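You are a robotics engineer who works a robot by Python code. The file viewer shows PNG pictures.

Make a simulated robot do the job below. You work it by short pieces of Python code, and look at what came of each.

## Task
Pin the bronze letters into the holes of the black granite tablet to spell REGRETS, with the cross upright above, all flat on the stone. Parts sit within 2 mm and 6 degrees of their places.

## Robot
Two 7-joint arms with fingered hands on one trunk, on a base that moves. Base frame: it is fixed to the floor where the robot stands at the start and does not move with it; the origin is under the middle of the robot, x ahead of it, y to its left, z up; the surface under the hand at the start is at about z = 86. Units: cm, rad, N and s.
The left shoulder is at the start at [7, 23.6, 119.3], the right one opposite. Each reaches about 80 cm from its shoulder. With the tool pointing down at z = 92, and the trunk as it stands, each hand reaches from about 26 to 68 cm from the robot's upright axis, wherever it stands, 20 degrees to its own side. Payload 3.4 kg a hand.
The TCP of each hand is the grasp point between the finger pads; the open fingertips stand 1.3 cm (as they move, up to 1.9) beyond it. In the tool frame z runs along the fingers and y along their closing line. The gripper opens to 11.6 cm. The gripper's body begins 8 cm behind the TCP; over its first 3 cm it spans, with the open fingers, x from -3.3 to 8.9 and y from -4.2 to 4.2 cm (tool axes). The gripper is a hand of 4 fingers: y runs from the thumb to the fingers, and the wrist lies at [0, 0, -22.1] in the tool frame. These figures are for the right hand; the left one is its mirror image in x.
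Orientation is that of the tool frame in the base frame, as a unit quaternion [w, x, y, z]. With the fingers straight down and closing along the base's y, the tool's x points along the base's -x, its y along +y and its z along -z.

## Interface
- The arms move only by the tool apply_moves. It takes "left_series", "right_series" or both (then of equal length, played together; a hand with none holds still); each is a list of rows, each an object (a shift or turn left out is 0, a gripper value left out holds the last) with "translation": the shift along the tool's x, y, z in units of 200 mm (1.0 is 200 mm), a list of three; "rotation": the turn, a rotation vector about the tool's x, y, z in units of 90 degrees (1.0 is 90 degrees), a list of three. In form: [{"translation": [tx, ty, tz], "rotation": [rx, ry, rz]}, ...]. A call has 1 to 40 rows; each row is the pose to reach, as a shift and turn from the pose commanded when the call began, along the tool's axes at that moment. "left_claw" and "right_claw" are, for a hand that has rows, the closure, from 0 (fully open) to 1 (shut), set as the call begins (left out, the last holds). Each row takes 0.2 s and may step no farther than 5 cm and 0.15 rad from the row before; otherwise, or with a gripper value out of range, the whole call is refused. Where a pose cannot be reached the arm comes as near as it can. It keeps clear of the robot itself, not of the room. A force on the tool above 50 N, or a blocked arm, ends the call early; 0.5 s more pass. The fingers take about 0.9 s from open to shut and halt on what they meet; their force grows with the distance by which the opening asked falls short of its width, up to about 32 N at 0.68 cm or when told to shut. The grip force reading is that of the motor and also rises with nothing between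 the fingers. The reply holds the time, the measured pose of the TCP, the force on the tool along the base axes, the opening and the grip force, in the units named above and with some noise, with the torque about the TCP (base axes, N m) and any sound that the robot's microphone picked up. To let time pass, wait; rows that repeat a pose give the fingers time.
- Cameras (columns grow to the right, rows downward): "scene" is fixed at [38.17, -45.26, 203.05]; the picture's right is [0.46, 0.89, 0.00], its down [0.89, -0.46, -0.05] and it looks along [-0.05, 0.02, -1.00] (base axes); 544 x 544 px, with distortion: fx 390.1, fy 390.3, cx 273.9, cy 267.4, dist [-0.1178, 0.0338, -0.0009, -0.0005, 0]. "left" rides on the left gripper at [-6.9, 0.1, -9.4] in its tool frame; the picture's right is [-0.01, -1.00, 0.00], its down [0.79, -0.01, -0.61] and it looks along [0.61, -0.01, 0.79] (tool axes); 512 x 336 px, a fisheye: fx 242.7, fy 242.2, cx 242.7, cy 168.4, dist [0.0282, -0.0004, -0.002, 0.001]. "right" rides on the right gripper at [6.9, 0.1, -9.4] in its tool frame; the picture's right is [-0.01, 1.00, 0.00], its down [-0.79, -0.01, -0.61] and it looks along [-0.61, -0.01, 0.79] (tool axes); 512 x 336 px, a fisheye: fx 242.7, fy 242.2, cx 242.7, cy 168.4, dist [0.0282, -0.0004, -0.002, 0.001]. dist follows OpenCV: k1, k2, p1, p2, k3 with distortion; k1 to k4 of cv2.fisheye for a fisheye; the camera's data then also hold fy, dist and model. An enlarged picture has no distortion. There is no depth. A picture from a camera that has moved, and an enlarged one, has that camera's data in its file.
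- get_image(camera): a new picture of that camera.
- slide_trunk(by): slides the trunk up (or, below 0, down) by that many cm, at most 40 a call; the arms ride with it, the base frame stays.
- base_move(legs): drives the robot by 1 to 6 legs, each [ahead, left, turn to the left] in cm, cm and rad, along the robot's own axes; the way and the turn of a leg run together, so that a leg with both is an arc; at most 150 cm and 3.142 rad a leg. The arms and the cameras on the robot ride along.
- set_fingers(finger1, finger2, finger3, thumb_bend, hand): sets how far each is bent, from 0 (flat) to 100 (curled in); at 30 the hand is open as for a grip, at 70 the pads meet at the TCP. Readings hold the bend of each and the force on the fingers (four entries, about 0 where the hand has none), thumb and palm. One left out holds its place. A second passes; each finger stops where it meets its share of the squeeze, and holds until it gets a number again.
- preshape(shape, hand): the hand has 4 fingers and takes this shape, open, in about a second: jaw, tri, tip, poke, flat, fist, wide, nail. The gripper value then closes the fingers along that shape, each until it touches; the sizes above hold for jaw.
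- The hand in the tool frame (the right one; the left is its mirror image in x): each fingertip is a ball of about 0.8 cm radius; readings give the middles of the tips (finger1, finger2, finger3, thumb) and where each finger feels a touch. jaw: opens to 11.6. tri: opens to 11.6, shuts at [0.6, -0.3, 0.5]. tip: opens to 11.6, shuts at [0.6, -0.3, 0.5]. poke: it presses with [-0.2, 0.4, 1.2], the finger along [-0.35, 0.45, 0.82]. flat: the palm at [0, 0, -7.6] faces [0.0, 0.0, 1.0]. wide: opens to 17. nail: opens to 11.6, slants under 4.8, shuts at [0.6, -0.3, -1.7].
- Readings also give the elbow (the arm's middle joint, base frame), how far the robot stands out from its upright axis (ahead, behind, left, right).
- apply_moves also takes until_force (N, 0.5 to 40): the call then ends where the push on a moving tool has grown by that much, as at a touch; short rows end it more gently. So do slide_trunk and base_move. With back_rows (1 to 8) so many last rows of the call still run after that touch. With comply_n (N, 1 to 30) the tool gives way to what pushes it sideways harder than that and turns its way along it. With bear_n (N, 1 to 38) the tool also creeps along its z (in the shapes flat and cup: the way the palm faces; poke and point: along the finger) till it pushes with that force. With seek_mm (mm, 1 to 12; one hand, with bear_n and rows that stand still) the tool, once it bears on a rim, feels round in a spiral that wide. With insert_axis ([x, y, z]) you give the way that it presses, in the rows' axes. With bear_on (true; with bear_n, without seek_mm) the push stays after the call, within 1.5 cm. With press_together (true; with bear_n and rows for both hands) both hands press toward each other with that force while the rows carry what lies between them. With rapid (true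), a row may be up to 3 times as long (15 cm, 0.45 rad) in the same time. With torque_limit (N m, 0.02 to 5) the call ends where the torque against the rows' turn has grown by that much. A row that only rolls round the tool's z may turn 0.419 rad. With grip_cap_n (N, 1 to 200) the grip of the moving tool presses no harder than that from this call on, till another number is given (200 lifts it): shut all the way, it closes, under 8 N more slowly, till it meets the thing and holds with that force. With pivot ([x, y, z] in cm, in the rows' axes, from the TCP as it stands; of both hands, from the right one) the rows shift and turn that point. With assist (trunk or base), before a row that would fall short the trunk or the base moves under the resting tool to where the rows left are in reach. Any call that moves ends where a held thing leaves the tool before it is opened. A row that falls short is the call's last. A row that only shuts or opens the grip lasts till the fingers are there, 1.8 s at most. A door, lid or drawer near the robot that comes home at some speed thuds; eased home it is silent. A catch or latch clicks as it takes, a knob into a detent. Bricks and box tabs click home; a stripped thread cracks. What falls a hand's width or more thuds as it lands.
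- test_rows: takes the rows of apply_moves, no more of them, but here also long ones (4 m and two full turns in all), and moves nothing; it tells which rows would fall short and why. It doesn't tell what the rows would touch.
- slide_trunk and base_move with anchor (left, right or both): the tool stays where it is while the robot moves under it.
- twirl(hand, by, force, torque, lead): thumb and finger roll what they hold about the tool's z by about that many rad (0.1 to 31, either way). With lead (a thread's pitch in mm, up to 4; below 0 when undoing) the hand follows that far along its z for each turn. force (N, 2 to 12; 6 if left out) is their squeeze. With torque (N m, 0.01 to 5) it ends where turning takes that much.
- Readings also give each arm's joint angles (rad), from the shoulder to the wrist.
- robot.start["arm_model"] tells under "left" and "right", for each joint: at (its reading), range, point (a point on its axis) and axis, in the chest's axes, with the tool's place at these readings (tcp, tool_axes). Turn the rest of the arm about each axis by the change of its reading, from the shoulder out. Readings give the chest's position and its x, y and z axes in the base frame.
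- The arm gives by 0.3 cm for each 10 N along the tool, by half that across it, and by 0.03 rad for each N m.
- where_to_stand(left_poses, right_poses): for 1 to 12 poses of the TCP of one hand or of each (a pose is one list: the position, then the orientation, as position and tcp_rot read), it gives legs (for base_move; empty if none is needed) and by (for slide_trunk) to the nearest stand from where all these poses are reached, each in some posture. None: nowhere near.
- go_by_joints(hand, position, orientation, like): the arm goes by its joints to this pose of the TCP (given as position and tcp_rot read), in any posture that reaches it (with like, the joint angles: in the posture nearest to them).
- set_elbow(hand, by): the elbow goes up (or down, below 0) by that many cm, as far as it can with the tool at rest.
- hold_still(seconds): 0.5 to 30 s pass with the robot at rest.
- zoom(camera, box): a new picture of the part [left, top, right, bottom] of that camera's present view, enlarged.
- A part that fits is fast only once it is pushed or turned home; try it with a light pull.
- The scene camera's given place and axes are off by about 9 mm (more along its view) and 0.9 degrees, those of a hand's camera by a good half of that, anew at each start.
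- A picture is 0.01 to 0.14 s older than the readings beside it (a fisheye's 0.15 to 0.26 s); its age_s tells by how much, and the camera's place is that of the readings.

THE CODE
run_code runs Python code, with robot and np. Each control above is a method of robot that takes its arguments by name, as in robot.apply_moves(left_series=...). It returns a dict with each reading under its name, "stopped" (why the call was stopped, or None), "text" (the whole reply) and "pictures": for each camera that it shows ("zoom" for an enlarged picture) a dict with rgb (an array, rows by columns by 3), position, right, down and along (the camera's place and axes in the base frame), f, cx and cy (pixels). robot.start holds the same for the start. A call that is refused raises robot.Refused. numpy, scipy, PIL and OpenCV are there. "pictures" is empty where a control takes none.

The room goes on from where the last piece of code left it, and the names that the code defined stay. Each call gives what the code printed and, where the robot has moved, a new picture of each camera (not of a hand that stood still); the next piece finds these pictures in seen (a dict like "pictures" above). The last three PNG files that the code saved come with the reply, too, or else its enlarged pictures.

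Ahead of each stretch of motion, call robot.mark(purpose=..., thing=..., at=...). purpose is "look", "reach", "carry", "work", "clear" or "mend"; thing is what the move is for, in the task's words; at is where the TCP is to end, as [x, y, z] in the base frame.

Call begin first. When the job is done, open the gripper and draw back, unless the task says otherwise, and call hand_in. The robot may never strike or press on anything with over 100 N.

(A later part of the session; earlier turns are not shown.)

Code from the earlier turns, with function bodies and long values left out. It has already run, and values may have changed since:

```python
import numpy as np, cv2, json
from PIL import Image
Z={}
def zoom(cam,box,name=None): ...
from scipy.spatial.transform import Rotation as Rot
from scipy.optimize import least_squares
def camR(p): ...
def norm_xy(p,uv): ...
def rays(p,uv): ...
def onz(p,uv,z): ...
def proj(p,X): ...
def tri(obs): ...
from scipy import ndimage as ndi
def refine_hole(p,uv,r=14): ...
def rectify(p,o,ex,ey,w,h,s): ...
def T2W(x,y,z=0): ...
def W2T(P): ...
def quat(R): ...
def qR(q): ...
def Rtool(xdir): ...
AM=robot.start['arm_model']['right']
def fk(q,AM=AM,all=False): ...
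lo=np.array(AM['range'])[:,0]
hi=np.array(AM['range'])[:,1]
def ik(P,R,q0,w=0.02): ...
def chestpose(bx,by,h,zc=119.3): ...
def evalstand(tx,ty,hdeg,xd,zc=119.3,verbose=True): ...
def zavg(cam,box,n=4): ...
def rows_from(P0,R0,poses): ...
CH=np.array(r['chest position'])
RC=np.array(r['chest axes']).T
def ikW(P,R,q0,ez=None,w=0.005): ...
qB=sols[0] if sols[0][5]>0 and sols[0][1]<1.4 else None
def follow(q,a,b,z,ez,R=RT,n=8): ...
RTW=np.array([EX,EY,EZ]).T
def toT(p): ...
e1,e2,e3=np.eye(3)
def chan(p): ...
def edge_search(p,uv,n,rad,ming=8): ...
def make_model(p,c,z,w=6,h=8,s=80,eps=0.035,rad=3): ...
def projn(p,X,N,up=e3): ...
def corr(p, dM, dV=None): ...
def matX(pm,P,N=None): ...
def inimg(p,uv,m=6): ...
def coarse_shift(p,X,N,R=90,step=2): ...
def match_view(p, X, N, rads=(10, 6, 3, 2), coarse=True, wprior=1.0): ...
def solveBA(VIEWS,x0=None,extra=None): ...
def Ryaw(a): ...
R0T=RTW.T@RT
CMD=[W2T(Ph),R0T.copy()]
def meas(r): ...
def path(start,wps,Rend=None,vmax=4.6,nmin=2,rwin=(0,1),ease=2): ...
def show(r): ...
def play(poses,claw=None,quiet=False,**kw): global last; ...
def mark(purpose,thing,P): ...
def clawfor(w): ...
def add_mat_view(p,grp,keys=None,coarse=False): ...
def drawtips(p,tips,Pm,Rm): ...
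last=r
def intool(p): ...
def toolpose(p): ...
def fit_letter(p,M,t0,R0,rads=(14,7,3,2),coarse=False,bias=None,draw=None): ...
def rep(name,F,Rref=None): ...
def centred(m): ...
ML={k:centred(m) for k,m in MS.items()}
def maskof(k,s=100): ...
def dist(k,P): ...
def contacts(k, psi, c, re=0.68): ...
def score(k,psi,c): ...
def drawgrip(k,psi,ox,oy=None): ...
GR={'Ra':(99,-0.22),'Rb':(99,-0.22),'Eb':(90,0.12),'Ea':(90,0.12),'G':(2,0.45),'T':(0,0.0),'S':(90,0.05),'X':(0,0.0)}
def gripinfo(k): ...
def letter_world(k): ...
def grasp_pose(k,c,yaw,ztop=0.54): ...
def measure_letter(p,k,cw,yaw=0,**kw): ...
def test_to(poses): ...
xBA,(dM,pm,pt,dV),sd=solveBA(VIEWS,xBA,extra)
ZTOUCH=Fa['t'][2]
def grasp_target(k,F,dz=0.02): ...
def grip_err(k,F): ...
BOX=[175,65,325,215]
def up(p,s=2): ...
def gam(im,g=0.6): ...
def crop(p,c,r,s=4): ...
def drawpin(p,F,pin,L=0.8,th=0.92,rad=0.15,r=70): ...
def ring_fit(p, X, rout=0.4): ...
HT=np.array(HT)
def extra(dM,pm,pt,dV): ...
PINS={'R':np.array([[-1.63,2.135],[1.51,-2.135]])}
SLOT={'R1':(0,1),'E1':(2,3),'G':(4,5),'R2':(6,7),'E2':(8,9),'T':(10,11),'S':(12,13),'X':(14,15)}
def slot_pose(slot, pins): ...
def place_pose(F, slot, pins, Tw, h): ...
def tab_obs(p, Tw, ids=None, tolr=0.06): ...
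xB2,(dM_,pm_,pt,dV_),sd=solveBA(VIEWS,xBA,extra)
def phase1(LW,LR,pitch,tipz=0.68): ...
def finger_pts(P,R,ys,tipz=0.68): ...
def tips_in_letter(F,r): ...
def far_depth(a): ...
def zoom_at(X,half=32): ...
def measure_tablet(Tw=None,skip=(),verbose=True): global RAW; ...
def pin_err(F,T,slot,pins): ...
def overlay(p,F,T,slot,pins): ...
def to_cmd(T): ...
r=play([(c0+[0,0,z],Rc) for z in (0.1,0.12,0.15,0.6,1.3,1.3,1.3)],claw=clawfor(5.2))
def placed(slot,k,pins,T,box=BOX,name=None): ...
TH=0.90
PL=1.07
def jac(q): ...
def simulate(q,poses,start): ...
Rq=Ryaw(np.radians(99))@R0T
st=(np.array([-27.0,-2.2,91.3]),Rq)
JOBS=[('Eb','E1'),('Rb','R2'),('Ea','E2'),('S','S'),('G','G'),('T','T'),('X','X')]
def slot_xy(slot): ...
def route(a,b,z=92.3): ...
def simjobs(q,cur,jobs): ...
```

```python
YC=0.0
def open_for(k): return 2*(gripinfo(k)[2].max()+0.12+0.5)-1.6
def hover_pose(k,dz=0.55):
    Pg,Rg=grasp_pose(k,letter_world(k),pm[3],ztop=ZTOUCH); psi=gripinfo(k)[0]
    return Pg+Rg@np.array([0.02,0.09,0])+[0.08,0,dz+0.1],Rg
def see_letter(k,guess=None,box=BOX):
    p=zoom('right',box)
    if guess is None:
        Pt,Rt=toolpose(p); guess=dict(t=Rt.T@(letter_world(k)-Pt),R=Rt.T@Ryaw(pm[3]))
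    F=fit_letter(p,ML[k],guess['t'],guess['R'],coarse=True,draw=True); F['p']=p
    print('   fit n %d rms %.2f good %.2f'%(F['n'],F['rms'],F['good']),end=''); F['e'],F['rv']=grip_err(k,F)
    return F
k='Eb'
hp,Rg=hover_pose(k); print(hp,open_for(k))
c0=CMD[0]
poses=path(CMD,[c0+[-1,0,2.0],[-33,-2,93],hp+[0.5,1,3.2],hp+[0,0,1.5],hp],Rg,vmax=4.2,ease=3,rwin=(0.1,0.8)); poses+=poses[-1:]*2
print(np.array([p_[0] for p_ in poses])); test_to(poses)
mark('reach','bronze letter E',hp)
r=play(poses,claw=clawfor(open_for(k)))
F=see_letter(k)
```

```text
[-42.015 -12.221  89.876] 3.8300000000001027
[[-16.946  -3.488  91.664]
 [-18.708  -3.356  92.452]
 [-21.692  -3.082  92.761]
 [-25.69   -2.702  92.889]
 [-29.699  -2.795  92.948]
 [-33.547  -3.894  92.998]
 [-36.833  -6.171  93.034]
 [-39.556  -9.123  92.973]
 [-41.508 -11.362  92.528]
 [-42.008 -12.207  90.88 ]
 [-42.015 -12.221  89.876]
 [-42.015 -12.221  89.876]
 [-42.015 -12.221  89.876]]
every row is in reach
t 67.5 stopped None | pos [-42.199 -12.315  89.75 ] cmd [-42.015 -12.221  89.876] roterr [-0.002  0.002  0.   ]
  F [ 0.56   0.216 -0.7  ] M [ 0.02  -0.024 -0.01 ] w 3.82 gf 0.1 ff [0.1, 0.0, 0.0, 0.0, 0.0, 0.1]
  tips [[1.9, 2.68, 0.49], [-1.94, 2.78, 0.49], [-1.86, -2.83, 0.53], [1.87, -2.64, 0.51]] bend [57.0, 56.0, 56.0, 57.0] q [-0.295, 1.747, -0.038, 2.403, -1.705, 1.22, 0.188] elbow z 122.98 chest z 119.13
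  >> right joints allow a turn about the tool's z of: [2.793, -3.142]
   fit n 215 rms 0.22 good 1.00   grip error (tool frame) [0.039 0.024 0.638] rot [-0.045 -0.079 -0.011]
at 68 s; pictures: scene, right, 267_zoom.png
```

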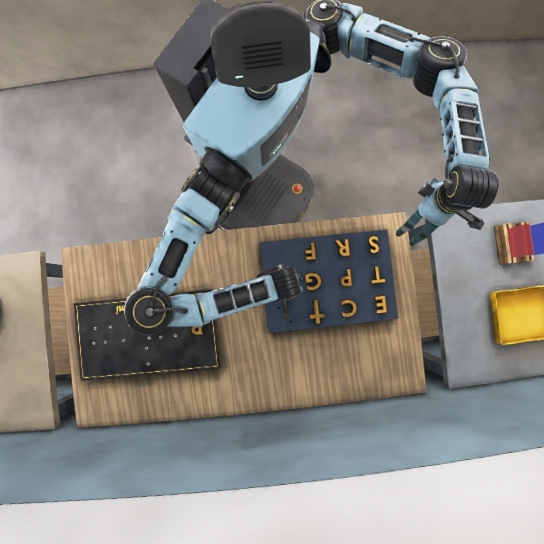

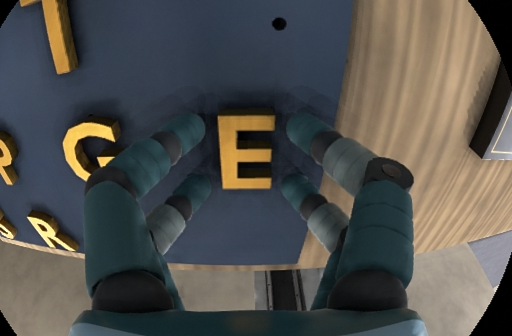

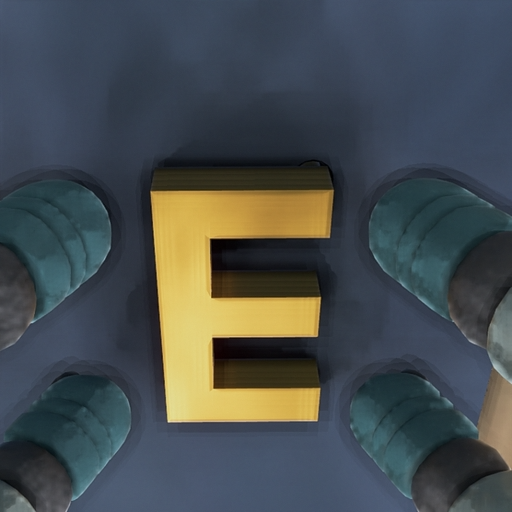

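```python
def settle(k,F,extra=0.03):
    Rc=CMD[1].copy(); e=F['e'].copy(); e[2]+=extra; tg=CMD[0]+Rc@e
    r=play([(tg+[0,0,0.22],Rc),(tg+[0,0,0.04],Rc),(tg,Rc),(tg,Rc),(tg,Rc)])
    return see_letter(k,F)
def close(k,F,cap=8):
    w=2*gripinfo(k)[2].min()-1.6-0.9
    r=play([(CMD[0].copy(),CMD[1].copy())]*5,claw=min(1,clawfor(w)),grip_cap_n=cap)
    F=see_letter(k,F); print(tips_in_letter(F,r)); return F
def lift(k,F,h=3.1):
    c0,Rc=CMD[0].copy(),CMD[1].copy()
    r=play([(c0+[0,0,d],Rc) for d in (0.2,0.55,1.05,1.7,2.4,2.9,h,h)])
    F=see_letter(k,F); print(tips_in_letter(F,r)); return F
mark('reach','bronze letter E',CMD[0]-[0,0,0.65])
F=settle(k,F)
if np.abs(F['e'][:2]).max()<0.15 and abs(F['e'][2])<0.07:
    F=close(k,F)
    ff=np.array(last['right_finger forces'])[[0,1,2,4]]
    if ff.min()>1.5 and np.abs(F['rv'][:2]).max()<2.5:
        mark('carry','bronze letter E',CMD[0]+[0,0,3.1])
        F=lift(k,F)
```

```text
t 69.0 stopped None | pos [-42.264 -12.148  89.37 ] cmd [-41.99  -12.182  89.208] roterr [-0.002  0.002  0.   ]
  F [ 1.296 -1.965  3.9  ] M [ 0.031 -0.052 -0.05 ] w 3.85 gf 0.0 ff [3.0, 0.0, 0.2, 0.1, 1.4, 0.0]
  tips [[1.96, 2.76, 0.51], [-1.93, 2.61, 0.39], [-1.96, -2.7, 0.5], [1.87, -2.64, 0.51]] bend [57.0, 57.0, 57.0, 57.0] q [-0.339, 1.742, -0.01, 2.395, -1.721, 1.213, 0.188] elbow z 122.51 chest z 119.23
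  >> right_touch: [[1.93, 3.01, 1.32], -, -, [1.8, -3.02, 1.36]]
  >> right joints allow a turn about the tool's z of: [2.793, -3.142]
   fit n 215 rms 0.21 good 1.00   grip error (tool frame) [-0.001  0.11   0.082] rot [-0.117 -0.036  0.032]
at 69 s; pictures: scene, right, 270_zoom.png
```

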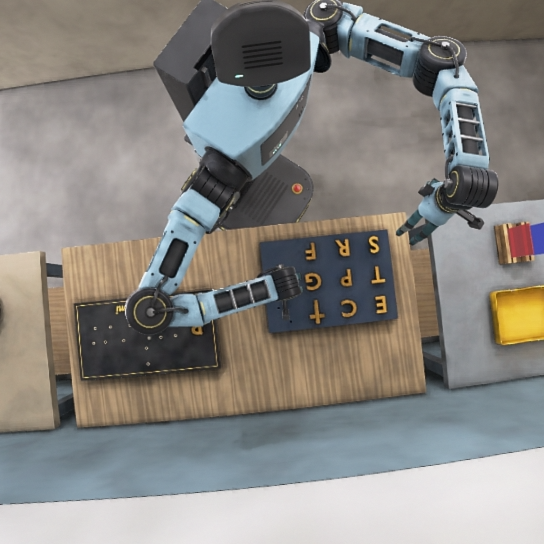

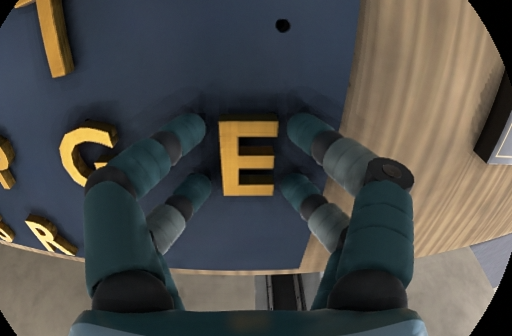

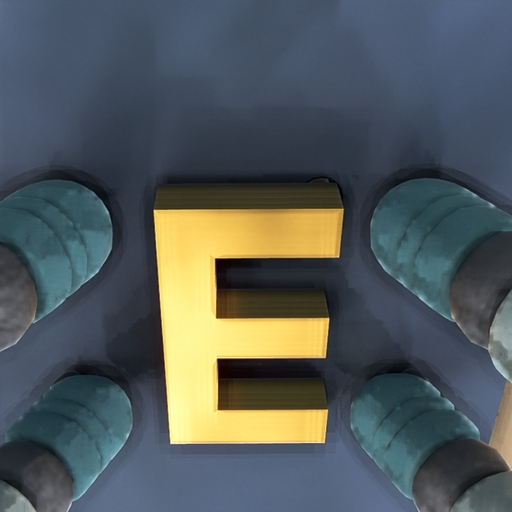

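```python
F=close(k,F)
ff=np.array(last['right_finger forces'])[[0,1,2,4]]
if ff.min()>1.5 and np.abs(F['rv'][:2]).max()<2.5:
    mark('carry','bronze letter E',CMD[0]+[0,0,3.1])
    F=lift(k,F)
```

```text
t 70.4 stopped None | pos [-42.199 -12.176  89.25 ] cmd [-41.99  -12.182  89.208] roterr [-0.002  0.002  0.   ]
  F [0.211 2.226 2.1  ] M [ 0.06   0.012 -0.04 ] w 2.97 gf 7.9 ff [6.1, 4.9, 5.7, 0.0, 4.9, 0.0]
  tips [[1.9, 1.96, 0.35], [-1.88, 1.99, 0.34], [-1.91, -2.03, 0.28], [1.94, -2.08, 0.25]] bend [62.0, 62.0, 62.0, 60.0] q [-0.34, 1.742, -0.01, 2.396, -1.724, 1.211, 0.19] elbow z 122.51 chest z 119.23
  >> right_touch: [[1.87, 1.54, 0.48], [-1.88, 1.34, 0.29], [-1.84, -1.49, 0.46], [1.96, -1.49, 0.41]]
  >> right joints allow a turn about the tool's z of: [2.793, -3.142]
   fit n 178 rms 0.19 good 0.99   grip error (tool frame) [-0.002 -0.009 -0.058] rot [-0.044  0.081  0.191]
[[ 1.967  2.029  0.039]
 [ 2.01  -1.751  0.054]
 [-2.01  -1.794  0.117]
 [-2.073  2.055  0.142]]
t 72.3 stopped None | pos [-42.133 -12.182  92.3  ] cmd [-41.99  -12.182  92.308] roterr [-0.002  0.002  0.   ]
  F [ 0.68   1.014 -0.9  ] M [ 0.02  -0.024  0.02 ] w 2.97 gf 7.8 ff [4.8, 4.8, 5.0, 0.0, 4.5, 0.1]
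  tips [[1.9, 1.96, 0.35], [-1.88, 1.99, 0.34], [-1.91, -2.03, 0.28], [1.94, -2.08, 0.25]] bend [62.0, 62.0, 62.0, 60.0] q [-0.11, 1.803, -0.143, 2.426, -1.607, 1.229, 0.166] elbow z 124.48 chest z 119.23
  >> right_touch: [[1.93, 1.41, 0.35], [-1.92, 1.44, 0.39], [-1.92, -1.4, 0.41], [1.96, -1.38, 0.45]]
  >> right joints allow a turn about the tool's z of: [2.793, -3.142]
   fit n 175 rms 0.17 good 1.00   grip error (tool frame) [ 0.007 -0.018 -0.054] rot [-0.78   0.074  0.006]
[[ 1.984  2.013  0.017]
 [ 2.014 -1.767  0.032]
 [-2.005 -1.797  0.147]
 [-2.055  2.053  0.172]]
at 72 s; pictures: scene, right, 273_zoom.png, 275_zoom.png
```

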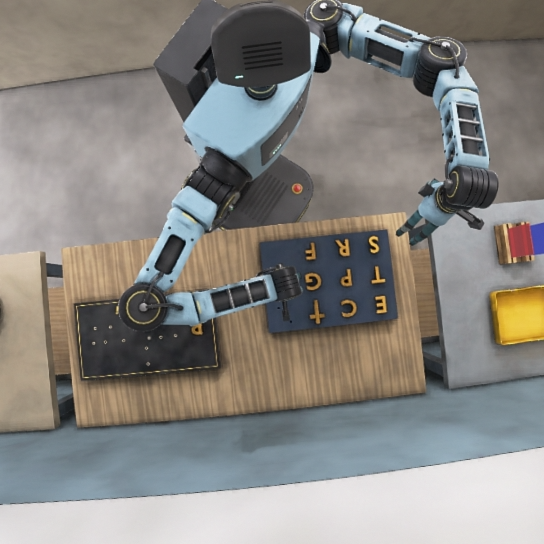

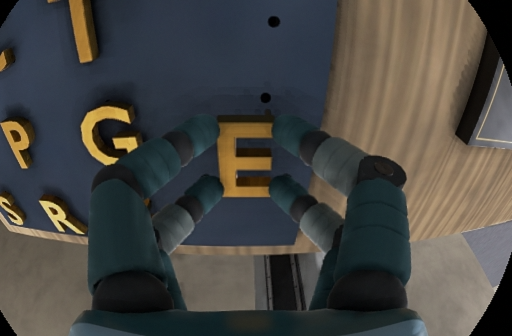

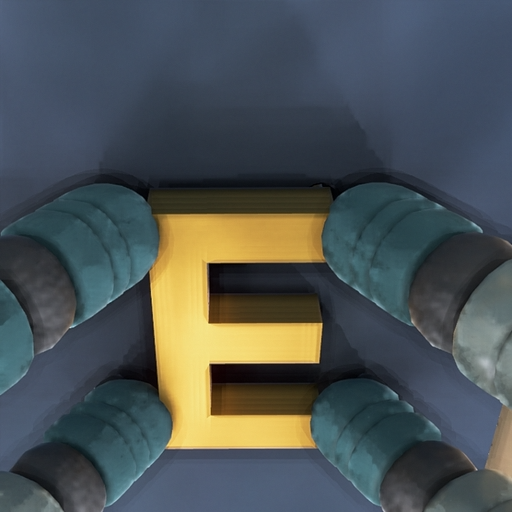

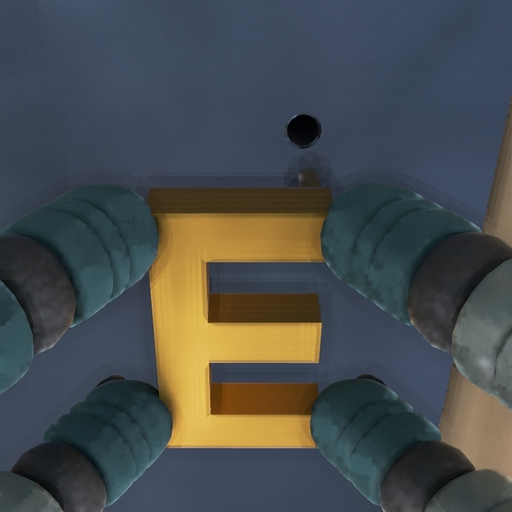

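```python
PINS['E']=np.array([[-1.18,-2.135],[1.155,2.135]])
pz=zoom('right',[245,85,290,135]); Image.fromarray(drawpin(pz,F,PINS['E'][1],L=PL-0.17,th=TH,rad=0.175)).save('a.png')
TWC=(pt[:3]+[0.08,0.0,0.05],Ryaw(pt[3]))
hov,Rh=place_pose(F,'E1',PINS['E'],TWC,1.9); print(hov)
F0=F
mark('carry','bronze letter E',hov)
poses=path(CMD,[[-38.5,-6.5,92.3]],vmax=1.5,ease=2); poses+=poses[-1:]
r=play(poses); F=see_letter(k,F); print(tips_in_letter(F,r))
```

```text
[-10.907  -2.801  91.144]
t 74.1 stopped None | pos [-38.659  -6.389  92.25 ] cmd [-38.5  -6.5  92.3] roterr [-0.004  0.001  0.   ]
  F [ 0.704 -0.157 -1.9  ] M [-0.024 -0.02   0.05 ] w 2.97 gf 7.8 ff [4.7, 4.7, 4.9, 0.0, 4.4, 0.0]
  tips [[1.9, 1.96, 0.35], [-1.88, 1.99, 0.34], [-1.91, -2.03, 0.28], [1.94, -2.08, 0.25]] bend [62.0, 62.0, 62.0, 60.0] q [0.131, 1.979, -0.478, 2.292, -1.459, 1.061, -0.126] elbow z 129.32 chest z 119.23
  >> right_touch: [[1.9, 1.38, 0.34], [-1.87, 1.33, 0.41], [-1.98, -1.4, 0.43], [1.91, -1.37, 0.43]]
  >> right joints allow a turn about the tool's z of: [3.142, -2.793]
   fit n 171 rms 0.21 good 0.99   grip error (tool frame) [-0.002 -0.024 -0.027] rot [-1.139  0.016 -0.086]
[[ 1.992  2.019  0.034]
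 [ 2.017 -1.761  0.045]
 [-2.001 -1.785  0.185]
 [-2.045  2.065  0.215]]
at 74 s; pictures: scene, right, a.png
```

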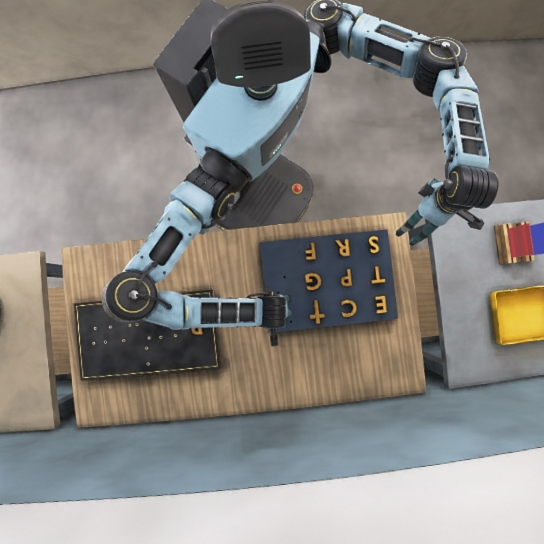

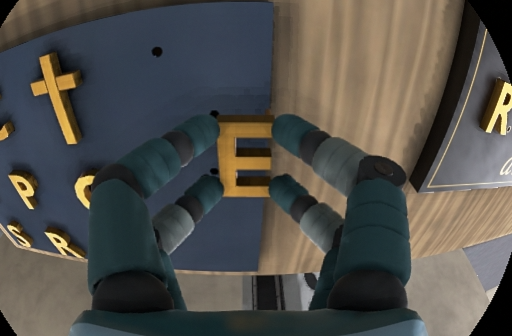

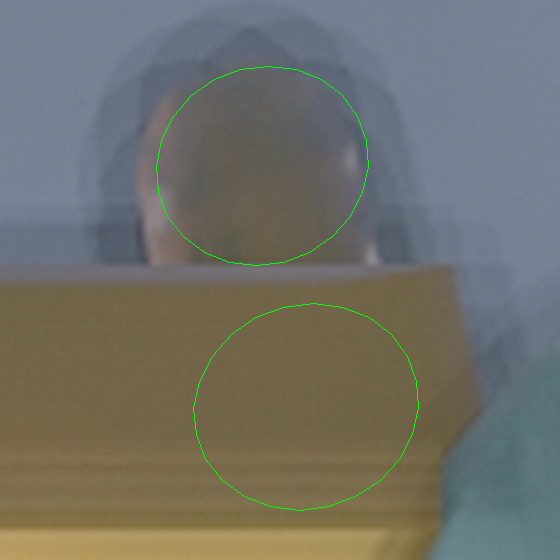

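```python
hov,Rh=place_pose(F,'E1',PINS['E'],TWC,1.75)
c0,Rc=CMD[0].copy(),CMD[1].copy()
r=play([(c0+[0.5,0.3,0],Rc),(c0+[1.2,0.7,0],Rc),(c0+[1.5,0.9,0],Rc)],grip_cap_n=4.5); F=see_letter(k,F); print(tips_in_letter(F,r))
```

```text
t 75.2 stopped None | pos [-37.047  -5.594  92.24 ] cmd [-37.   -5.6  92.3] roterr [-0.004  0.001  0.   ]
  F [ 0.373  0.144 -1.7  ] M [0.015 0.017 0.01 ] w 2.86 gf 4.7 ff [2.2, 2.3, 2.5, 0.0, 1.9, 0.1]
  tips [[1.84, 1.99, 0.4], [-1.89, 2.12, 0.42], [-1.88, -1.96, 0.34], [1.87, -2.05, 0.34]] bend [62.0, 61.0, 62.0, 60.0] q [0.18, 2.03, -0.565, 2.281, -1.426, 1.012, -0.195] elbow z 130.32 chest z 119.23
  >> right_touch: [[1.88, 1.36, 0.38], [-1.93, 1.33, 0.42], [-1.84, -1.46, 0.48], [1.94, -1.4, 0.52]]
  >> right joints allow a turn about the tool's z of: [3.491, -2.793]
   fit n 166 rms 0.23 good 0.99   grip error (tool frame) [ 0.004 -0.008  0.008] rot [-1.037  0.251 -0.212]
[[ 2.011  1.948  0.015]
 [ 2.127 -1.782  0.009]
 [-1.951 -1.756  0.163]
 [-2.027  1.994  0.148]]
at 75 s; pictures: scene, right, 282_zoom.png
```

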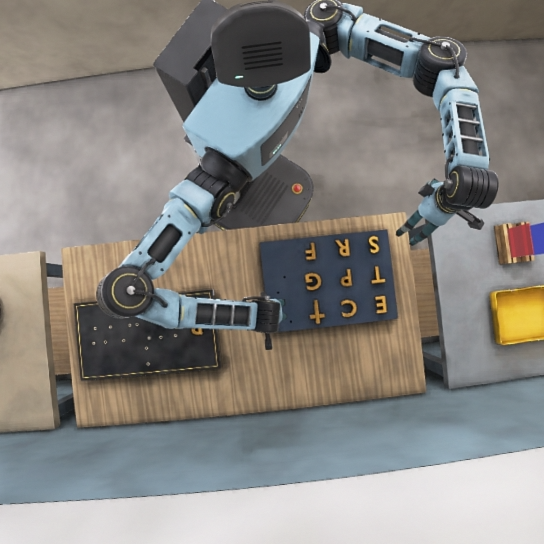

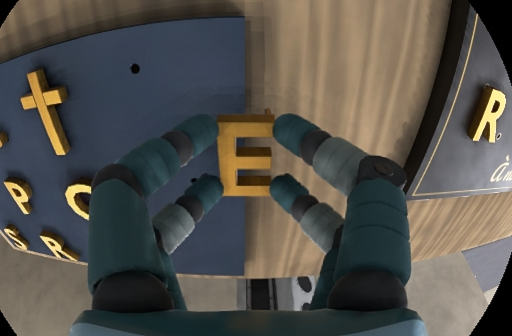

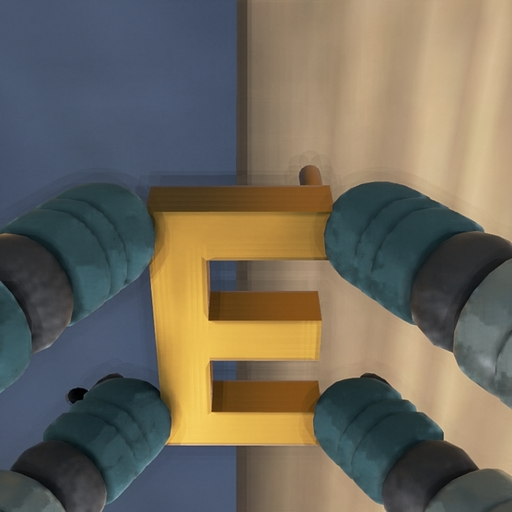

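```python
hov,Rh=place_pose(F,'E1',PINS['E'],TWC,1.75)
poses=path(CMD,[[-30,-3.2,92.3],[hov[0]-4,hov[1],92.2],hov+[-0.6,0,0.8],hov],Rh,vmax=2.1,ease=3,rwin=(0,0.7)); poses+=poses[-1:]*2
print(len(poses),np.array([p_[0] for p_ in poses])[-7:]); test_to(poses)
mark('carry','bronze letter E',hov)
r=play(poses)
def check(k,slot,pins,F,skip,img=True):
    F=see_letter(k,F); print(tips_in_letter(F,last))
    T=measure_tablet(skip=skip); pe=pin_err(F,T,slot,pins)
    if img: Image.fromarray(overlay(F['p'],F,T,slot,pins)[100:950,100:950]).save('a.png')
    return F,T,pe
DONE=[0,1]
if r['stopped'] is None: F,T,pe=check(k,'E1',PINS['E'],F,DONE+[2,3])
```

```text
18 [[-15.734  -2.833  92.153]
 [-13.679  -2.799  92.066]
 [-12.151  -2.796  91.87 ]
 [-11.222  -2.796  91.468]
 [-10.913  -2.796  91.056]
 [-10.913  -2.796  91.056]
 [-10.913  -2.796  91.056]]
every row is in reach
t 77.8 stopped stopped in row 11 (right hand): the held thing left the tool; the commanded pose is now the measured one | pos [-21.739  -2.813  92.2  ] cmd [-10.913  -2.796  91.056] roterr [-0.005 -0.01   0.002]
  F [0.343 0.776 1.1  ] M [-0.009 -0.004 -0.04 ] w 1.77 gf 4.5 ff [0.1, 0.0, 0.0, 0.0, 0.1, 0.0]
  tips [[1.87, 1.68, 0.37], [-1.9, 1.65, 0.36], [-1.92, -1.57, 0.39], [1.86, -1.58, 0.37]] bend [65.0, 65.0, 65.0, 64.0] q [0.482, 2.358, -1.199, 2.204, -1.178, 0.785, -0.864] elbow z 135.39 chest z 119.23
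  >> right joints allow a turn about the tool's z of: [4.363, -2.094]
  >> stopped in row 11 (right hand): the held thing left the tool; the commanded pose is now the measured one
at 78 s; pictures: scene, right
```

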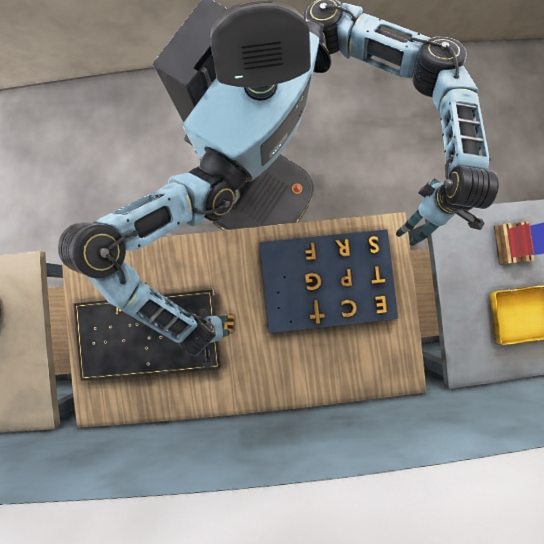

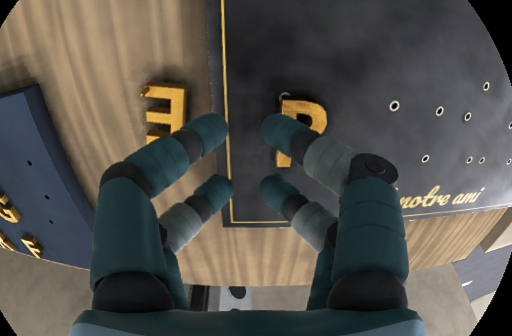

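```python
r=robot.hold_still(seconds=0.6); last=r
RAW=robot.get_image(camera='right')['pictures']['right']
Pt,Rt=toolpose(RAW); Pm,Rm=meas(r); CMD[0],CMD[1]=Pt.copy(),Rt.copy(); show(r)
T=measure_tablet(skip=(0,1)); Tw=to_cmd(T); print('tablet in command frame',Tw[0],np.degrees(Rot.from_matrix(Tw[1]).as_rotvec()))
Z['e1']=zoom('right',[130,60,240,175]); Z['e2']=zoom('scene',[195,285,275,365])
Image.fromarray(np.hstack([Z['e1']['rgb'],Z['e2']['rgb'][:512]])).save('a.png')
Image.fromarray(cv2.resize(RAW['rgb'],None,fx=2,fy=2)).save('b.png')
```

```text
t 78.4 stopped None | pos [-21.734  -2.854  92.19 ] cmd [-21.68   -2.871  92.261] roterr [ 0.    -0.002 -0.001]
  F [ 0.015 -0.316 -0.4  ] M [0.008 0.035 0.   ] w 1.48 gf 0.0 ff [0.0, 0.0, 0.0, 0.1, 0.0, 0.0]
  tips [[1.89, 1.47, 0.4], [-1.82, 1.53, 0.52], [-1.92, -1.57, 0.39], [1.94, -1.5, 0.43]] bend [65.0, 65.0, 65.0, 65.0] q [0.483, 2.358, -1.199, 2.204, -1.176, 0.785, -0.864] elbow z 135.31 chest z 119.23
tablet: holes [3, 4, 5, 6, 7, 8] res [0.005 0.003 0.006 0.006 0.004 0.002] | world [-1.121 -1.427 87.939] [-0.107 -0.093  0.006]
tablet in command frame [-1.121 -1.427 87.939] [-0.107 -0.093  0.006]
at 78 s; pictures: scene, a.png, b.png
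```

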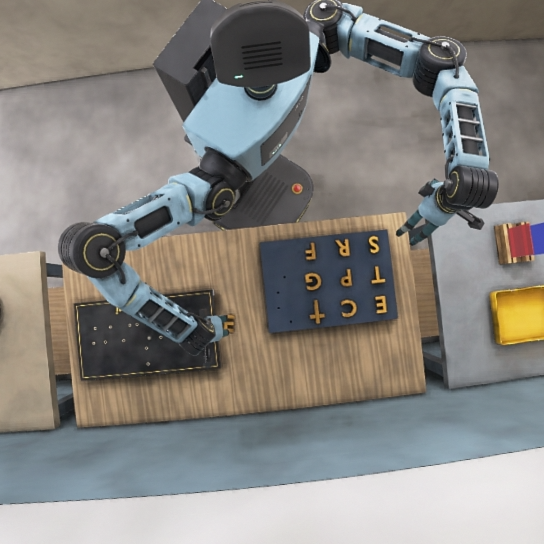

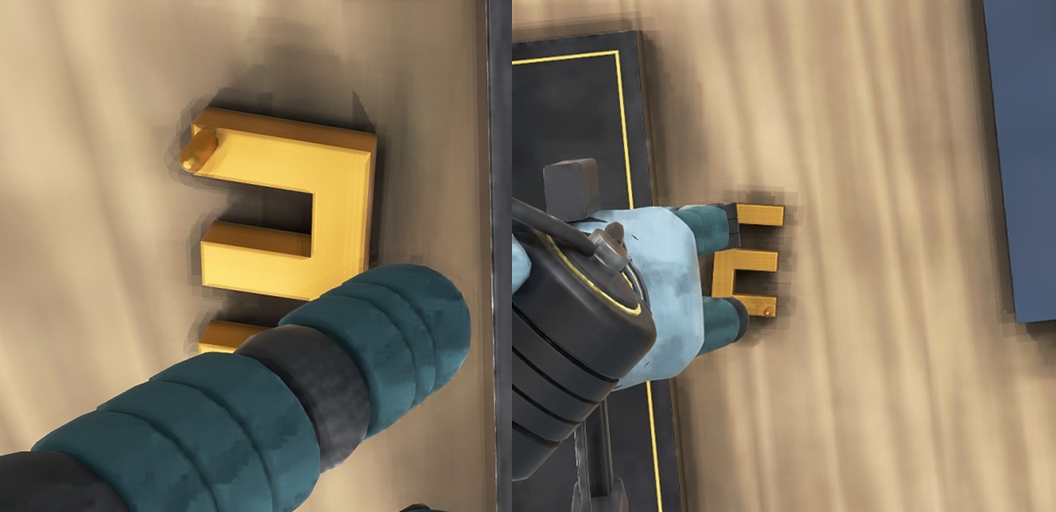

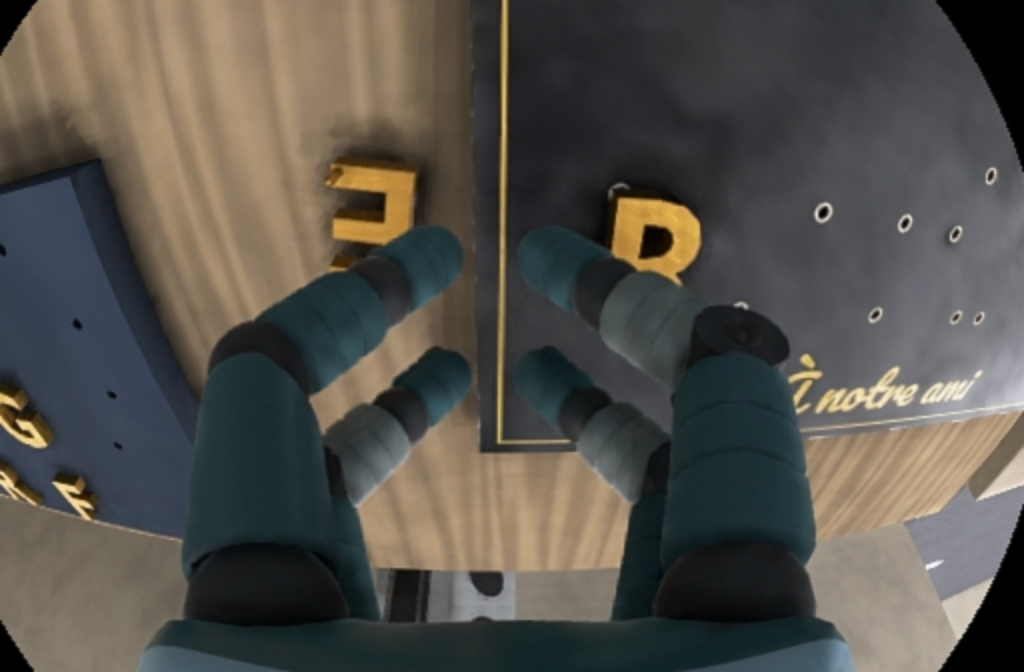

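```python
def chan(p):
    if '_c' not in p:
        a=p['rgb'].astype(float); p['_c']=ndi.gaussian_filter(a[...,0]-CHB*a[...,2],0.7)
    return p['_c']
CHB=0.6
EB=dict(P=ML['Eb']['P']+[0,0,-TH],N=ML['Eb']['N'])
lo_,hi_=ML['Eb']['P'].min(0),ML['Eb']['P'].max(0); print(lo_,hi_)
p=Z['e1']; q=intool(p)
obj=np.array([[-1.44,2.38,-TH],[1.39,2.38,-TH],[-0.52,1.53,-TH],[1.3,0.43,-TH],[1.3,-0.42,-TH],[-0.52,0.43,-TH]])
img=np.array([[371,153],[191,126],[314,192],[201,240],[201,286],[312,257]])
Rfd=CMD[1].T@Rot.from_euler('y',np.pi).as_matrix()
s=least_squares(lambda a:np.r_[(proj(q,obj@(Rot.from_rotvec(a[3:]).as_matrix()@Rfd).T+a[:3])-img).ravel(),a[3:5]*200],[0,-5,6,0,0,0]); print(s.x,np.abs(s.fun).max())
FE=fit_letter(p,EB,s.x[:3],Rot.from_rotvec(s.x[3:]).as_matrix()@Rfd,rads=(6,3,2),draw=True); print(FE['n'],FE['rms'],FE['good'])
LW=CMD[0]+CMD[1]@FE['t']; LR=CMD[1]@FE['R']; print(LW,LR)
Image.fromarray(FE['im']).save('a.png')
```

```text
[-1.441 -2.386  0.   ] [1.441 2.386 0.   ]
[ 0.295 -4.202  6.521  0.004  0.001  0.165] 2.8734627760283615
125 0.1999164485278614 0.992
[-25.947  -2.585  85.889] [[-0.987  0.161  0.001]
 [ 0.161  0.987 -0.001]
 [-0.001 -0.    -1.   ]]
at 78 s; pictures: a.png
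```

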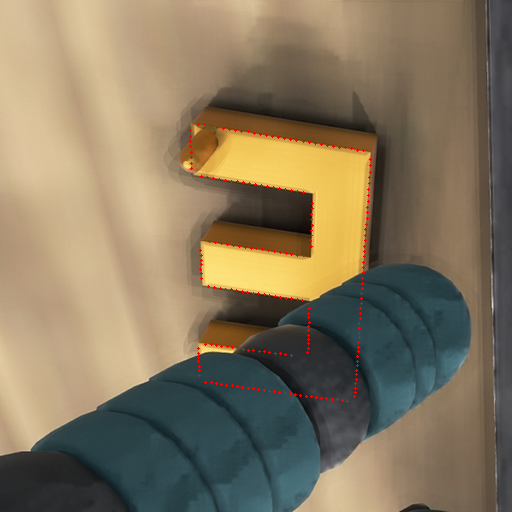

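```python
yawE=np.arctan2(LR[1,1],LR[0,1]); Rf=Ryaw(yawE)@R0T; print(np.degrees(yawE))
PIN0=np.array([0,-1.87,-0.92])
pw=LW+LR@PIN0; tgt=pw-Rf@np.array([1.88,0.0,0.58]); hp=tgt+[0,0,0.6]; print(tgt)
poses=path(CMD,[hp+[0.3,0.2,3.6],hp+[0,0,2.0],hp],Rf,vmax=2.0,ease=2,rwin=(0,0.7)); poses+=poses[-1:]*2
print(np.array([p_[0] for p_ in poses])); test_to(poses)
mark('mend','bronze letter E',tgt)
r=play(poses,claw=clawfor(3.8))
def see_back(F=None,guess=None,box=[175,20,325,170],M=None):
    p=zoom('right',box); g=guess or (F['t'],F['R'])
    Fn=fit_letter(p,M or EB,g[0],g[1],coarse=False,rads=(20,10,5,3,2),draw=True); Fn['p']=p
    print('   fit',Fn['n'],round(Fn['rms'],2),round(Fn['good'],2),'t',Fn['t']); return Fn
FE=see_back(guess=(CMD[1].T@(LW-CMD[0]),CMD[1].T@LR)); print('pinch point in tool',FE['t']+FE['R']@PIN0); print(CMD[1]@FE['R'])
Image.fromarray(FE['im']).save('a.png')
```

```text
80.76190545636506
[-26.55   -6.286  87.39 ]
[[-22.164  -3.212  92.19 ]
 [-23.132  -3.893  92.048]
 [-24.583  -4.913  91.819]
 [-25.983  -5.896  91.328]
 [-26.525  -6.269  89.777]
 [-26.55   -6.286  88.586]
 [-26.55   -6.286  87.99 ]
 [-26.55   -6.286  87.99 ]
 [-26.55   -6.286  87.99 ]]
every row is in reach
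t 80.3 stopped None | pos [-26.496  -6.176  88.   ] cmd [-26.55   -6.286  87.99 ] roterr [-0.004  0.004  0.   ]
  F [ 0.157  0.704 -0.1  ] M [-0.009 -0.004  0.04 ] w 3.82 gf 0.1 ff [0.0, 0.0, 0.0, 0.0, 0.0, 0.0]
  tips [[2.0, 2.63, 0.56], [-1.92, 2.72, 0.42], [-1.93, -2.72, 0.51], [1.93, -2.71, 0.53]] bend [57.0, 57.0, 57.0, 57.0] q [0.264, 2.253, -1.063, 2.325, -1.429, 0.635, -0.316] elbow z 134.09 chest z 119.23
  >> right joints allow a turn about the tool's z of: [3.84, -2.618]
   fit 145 0.23 0.92 t [ 3.719 -0.073  2.133]
pinch point in tool [1.87  0.057 1.183]
[[-0.973  0.167 -0.157]
 [ 0.168  0.986  0.004]
 [ 0.155 -0.023 -0.988]]
at 80 s; pictures: scene, right, a.png
```

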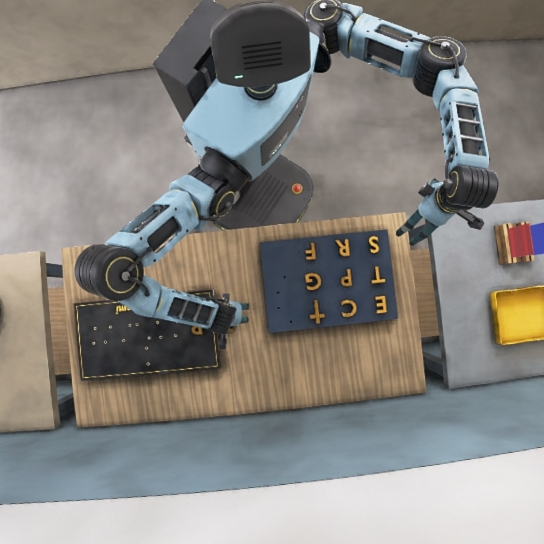

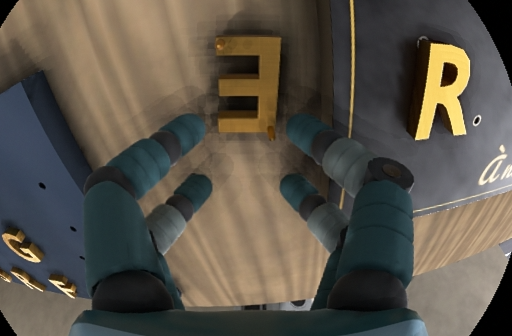

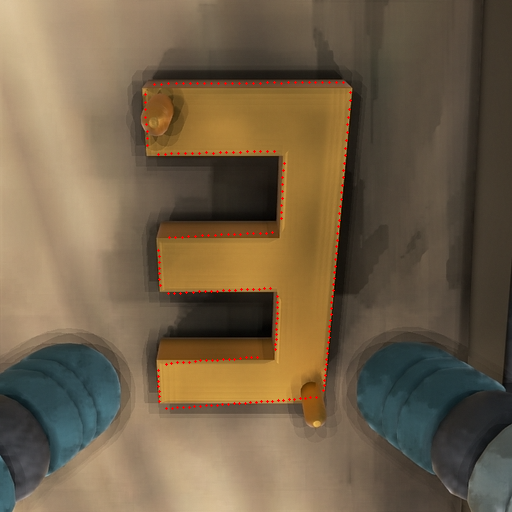

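```python
def fit_letter(p,M,t0,R0,rads=(14,7,3,2),coarse=False,bias=None,draw=None,wt=None):
    q=intool(p); chan(q); P,N=M['P'],M['N']; t=np.array(t0,float); R=R0.copy(); b=0. if bias is None else bias
    if coarse:
        uv,n=projn(q,P@R.T+t,N@R.T,R[:,2]); im=ndi.gaussian_filter(chan(q),2); gy,gx=np.gradient(im); h,w=im.shape
        D=np.arange(-70,71,2); best=(-1e9,)
        for dx in D:
            u=np.clip((uv[:,0]+dx).astype(int),0,w-1)[None]; v=np.clip((uv[None,:,1]+D[:,None]).astype(int),0,h-1)
            s=-(gx[v,u]*n[:,0]+gy[v,u]*n[:,1]).sum(1); k=np.argmax(s)
            if s[k]>best[0]: best=(s[k],dx,D[k])
        c0=t+R@P.mean(0); c=proj(q,c0)[0]+best[1:]; d=rays(q,c)[0]; t=t+q['position']+d*(c0[2]-q['position'][2])/d[2]-c0
    for rad in rads:
        uv,n=projn(q,P@R.T+t,N@R.T,R[:,2]); E,ok=edge_search(q,uv,n,rad,ming=4); ok&=inimg(q,uv)
        def f(a):
            Ra=Rot.from_rotvec(a[3:6]).as_matrix()@R
            pr=np.cross(Ra[:,2],R0[:,2])*(wt if wt else (60 if rad>5 else 1))
            return np.r_[((proj(q,(P[ok]+(a[6] if bias is None else bias)*N[ok])@Ra.T+t+a[:3])-E[ok])*n[ok]).sum(1),a[6]*10,np.tile(pr/5,25)]
        s=least_squares(f,np.r_[np.zeros(6),b],loss='cauchy',f_scale=max(0.5,rad/5),x_scale=[.1,.1,.1,.01,.01,.01,.02])
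        t=t+s.x[:3]; R=Rot.from_rotvec(s.x[3:6]).as_matrix()@R; b=s.x[6] if bias is None else bias
    res=s.fun[:ok.sum()]
    out=dict(t=t,R=R,b=b,n=int(ok.sum()),rms=np.median(np.abs(res))*1.48,good=float((np.abs(res)<1).mean()),q=q,E=E[ok],ok=ok,res=res,p=p)
    if draw:
        im=q['rgb'].copy()
        for u in proj(q,P@R.T+t): cv2.circle(im,(int(round(u[0])),int(round(u[1]))),1,(255,0,0),-1)
        out['im']=im
    return out
FE=fit_letter(FE['p'],EB,CMD[1].T@(LW-CMD[0]),CMD[1].T@LR,rads=(14,7,3,2),coarse=True,wt=2000,bias=-0.005,draw=True)
e=FE['t']+FE['R']@PIN0; print(FE['n'],FE['rms'],FE['good'],'pinch point in tool',e); print(CMD[1]@FE['R'])
Image.fromarray(FE['im']).save('a.png')
```

```text
211 0.2883661039512706 0.985781990521327 pinch point in tool [1.822 0.028 1.238]
[[-0.986  0.164  0.001]
 [ 0.164  0.986 -0.   ]
 [-0.001 -0.    -1.   ]]
at 80 s; pictures: a.png
```

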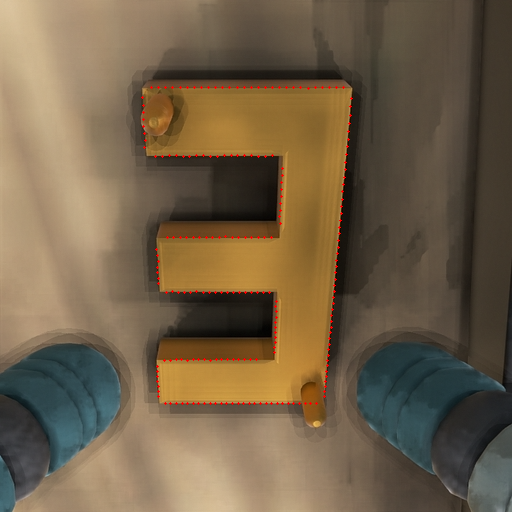

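```python
Rc=CMD[1].copy(); tg=CMD[0]+Rc@(e-[1.9,0,0.55])
r=play([(tg+[0,0,0.25],Rc),(tg+[0,0,0.05],Rc),(tg,Rc)])
r=play([(tg,Rc)]*4+[(tg-[0,0,0.12],Rc),(tg-[0,0,0.22],Rc),(tg-[0,0,0.22],Rc),(tg-[0,0,0.22],Rc)],claw=clawfor(1.6),grip_cap_n=4)
p=zoom('right',[175,20,325,170]); FE=fit_letter(p,EB,FE['t']-[0,0,0.75],FE['R'],rads=(14,7,3,2),coarse=True,wt=2000,bias=-0.005,draw=True)
print(FE['n'],FE['rms'],FE['good']); print(tips_in_letter(FE,r)); Image.fromarray(FE['im']).save('a.png')
```

```text
t 81.2 stopped None | pos [-26.521  -6.389  87.25 ] cmd [-26.535  -6.368  87.302] roterr [-0.002  0.004  0.002]
  F [0.135 0.481 3.3  ] M [-0.031 -0.087  0.03 ] w 3.82 gf 0.1 ff [0.9, 1.3, 0.0, 0.0, 0.1, 0.0]
  tips [[1.93, 2.54, 0.43], [-1.92, 2.72, 0.42], [-1.93, -2.72, 0.51], [1.93, -2.71, 0.53]] bend [57.0, 57.0, 57.0, 57.0] q [0.246, 2.238, -1.065, 2.325, -1.461, 0.621, -0.288] elbow z 134.05 chest z 119.23
  >> right_touch: [[1.95, 4.1, -0.61], [-1.75, 2.92, 1.44], -, -]
  >> right joints allow a turn about the tool's z of: [4.014, -2.618]
t 83.6 stopped None | pos [-26.554  -6.499  87.28 ] cmd [-26.535  -6.368  87.082] roterr [ 0.004 -0.002  0.   ]
  F [ 0.048 -2.34   7.8  ] M [ 0.092 -0.072  0.   ] w 2.57 gf 4.1 ff [8.0, 0.0, 0.0, 0.0, 6.3, 0.1]
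  tips [[1.86, 1.89, 0.32], [-1.87, 1.37, 0.34], [-2.0, -1.48, 0.29], [1.86, -2.1, 0.36]] bend [62.0, 66.0, 66.0, 60.0] q [0.237, 2.232, -1.058, 2.321, -1.475, 0.625, -0.271] elbow z 133.91 chest z 119.17
  >> right_touch: [[1.79, 1.71, 0.94], -, -, [1.75, -1.86, 0.78]]
  >> right joints allow a turn about the tool's z of: [4.014, -2.618]
182 0.24245476601205254 0.9835164835164835
[[-2.014 -1.976 -1.033]
 [-1.568 -5.715 -1.012]
 [ 1.279 -5.902 -1.065]
 [ 1.975 -2.054 -0.997]]
at 84 s; pictures: scene, right, a.png
```

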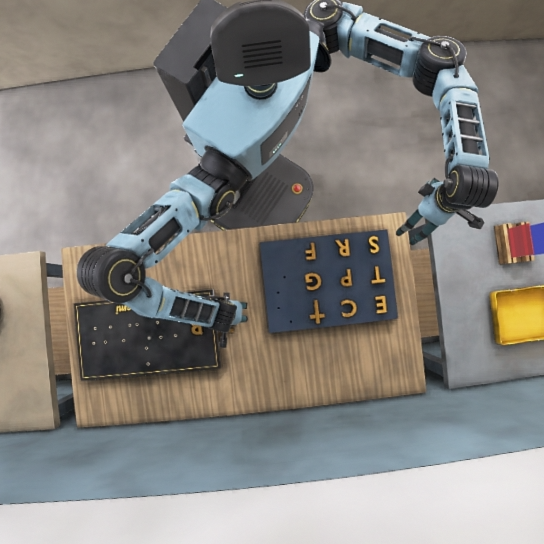

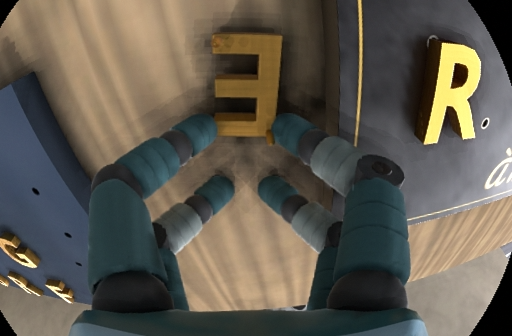

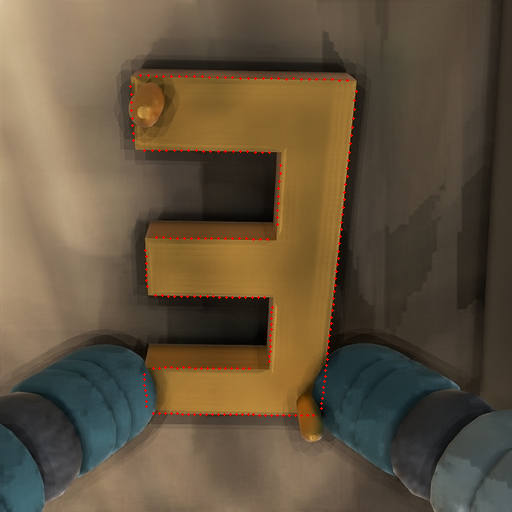

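```python
tl=tips_in_letter(FE,r); midL=(tl[0]+tl[3])/2; Lh=2.385-midL[1]; hh=-midL[2]; print(Lh,hh)
Rc=CMD[1].copy(); c0=CMD[0]+[0,0,0.2]; uy_=(Rc@FE['R'])[:,1]; uy_[2]=0; uy_/=np.linalg.norm(uy_)
angs=np.radians([3,9,17,26,35,44,53,62,70,78,84,88,90,90,90])
poses=[(c0+uy_*(Lh*(1-np.cos(a))+hh*np.sin(a))+e3*(Lh*np.sin(a)+hh*(np.cos(a)-1)-0.03*np.sin(a)),Rc) for a in angs]
mark('mend','bronze letter E',poses[-1][0])
r=play(poses)
tt=np.array(r['right_fingertips'])+[0,0.02,0.1]; midT=(tt[0]+tt[3])/2
Rst=Rc.T@Rot.from_rotvec(-np.cross(uy_,e3)*np.pi/2).as_matrix()@Rc@FE['R']; print((Rc@Rst))
p=zoom('right',[185,20,315,170]); Z['st1']=p
```

```text
4.40017382911933 1.014636614289647
t 85.5 stopped stopped in row 8 (right hand): the held thing left the tool; the commanded pose is now the measured one | pos [-26.168  -4.559  90.12 ] cmd [-25.561  -1.042  90.638] roterr [ 0. -0.  0.]
  F [-0.057 -0.129  0.1  ] M [-0.004  0.009 -0.01 ] w 1.55 gf 4.3 ff [0.0, 0.0, 0.0, 0.1, 0.0, 0.0]
  tips [[1.98, 1.15, 0.31], [-1.94, 1.07, 0.27], [-1.91, -0.95, 0.34], [1.97, -1.4, 0.41]] bend [69.0, 69.0, 69.0, 65.0] q [0.318, 2.285, -1.044, 2.285, -1.314, 0.709, -0.428] elbow z 134.64 chest z 119.28
  >> right joints allow a turn about the tool's z of: [3.84, -2.618]
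  >> stopped in row 8 (right hand): the held thing left the tool; the commanded pose is now the measured one
[[-0.984 -0.    -0.179]
 [ 0.179 -0.    -0.984]
 [ 0.    -1.     0.   ]]
at 85 s; pictures: scene, right, 309_zoom.png
```

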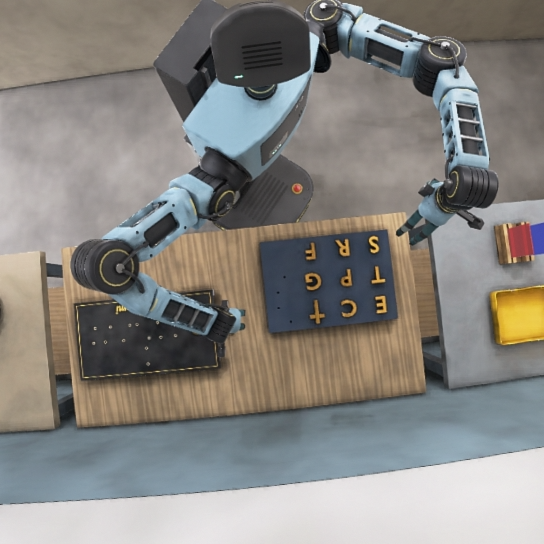

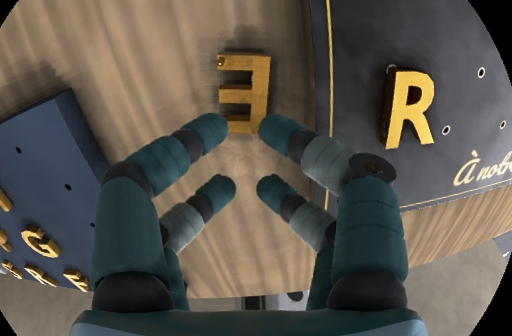

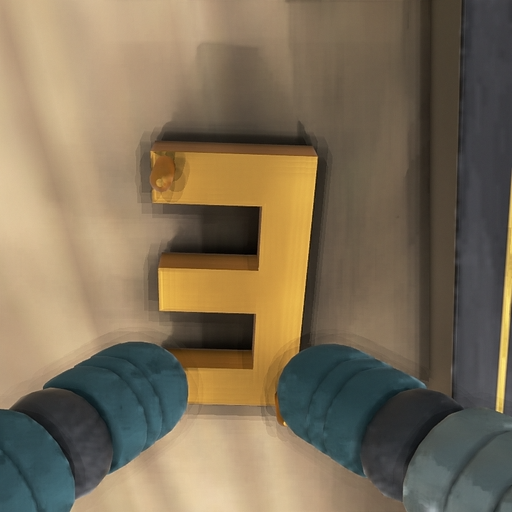

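```python
Pt,Rt=toolpose(Z['st1']); Pm,Rm=meas(r); CMD[0],CMD[1]=(Pm).copy(),Rt.copy()
up1=np.array([-27.0,-5.0,91.6])
mark('mend','bronze letter E',up1)
r=play(path(CMD,[up1],Rf,vmax=1.0,ease=1),quiet=True)
r=robot.preshape(shape='nail',hand='right'); show(r)
up2=np.array([-26.7,-5.5,90.3])
r=play(path(CMD,[up2],Rf,vmax=0.4,ease=1)+[(up2,Rf)]*2,claw=clawfor(4.0))
Z['n1']=zoom('right',[110,70,390,260])
```

```text
t 87.3 stopped None | pos [-27.096  -5.014  91.5  ] cmd [-27.   -5.   91.6] roterr [-0.  0.  0.]
  F [-0.553  0.322  0.8  ] M [-0.011 -0.026  0.   ] w 11.42 gf 0.0 ff [0.0, 0.1, 0.1, 0.0, 0.0, 0.0]
  tips [[1.9, 6.29, 0.59], [-1.93, 6.0, 0.61], [-1.87, -6.04, 0.61], [1.84, -6.16, 0.57]] bend [32.0, 34.0, 34.0, 31.0] q [0.34, 2.316, -1.009, 2.316, -1.283, 0.745, -0.417] elbow z 135.41 chest z 119.28
t 89.3 stopped None | pos [-26.663  -5.329  90.31 ] cmd [-26.7  -5.5  90.3] roterr [0. 0. 0.]
  F [ 0.051 -0.409 -0.7  ] M [0.009 0.004 0.01 ] w 4.03 gf 0.1 ff [0.1, 0.0, 0.0, 0.0, 0.0, 0.1]
  tips [[1.86, 2.65, -1.53], [-1.89, 2.55, -1.54], [-1.91, -2.71, -1.5], [1.91, -2.62, -1.59]] bend [60.0, 60.0, 60.0, 48.0] q [0.314, 2.3, -1.031, 2.321, -1.328, 0.703, -0.389] elbow z 135.01 chest z 119.28
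  >> right joints allow a turn about the tool's z of: [3.84, -2.618]
at 89 s; pictures: scene, right, 314_zoom.png
```

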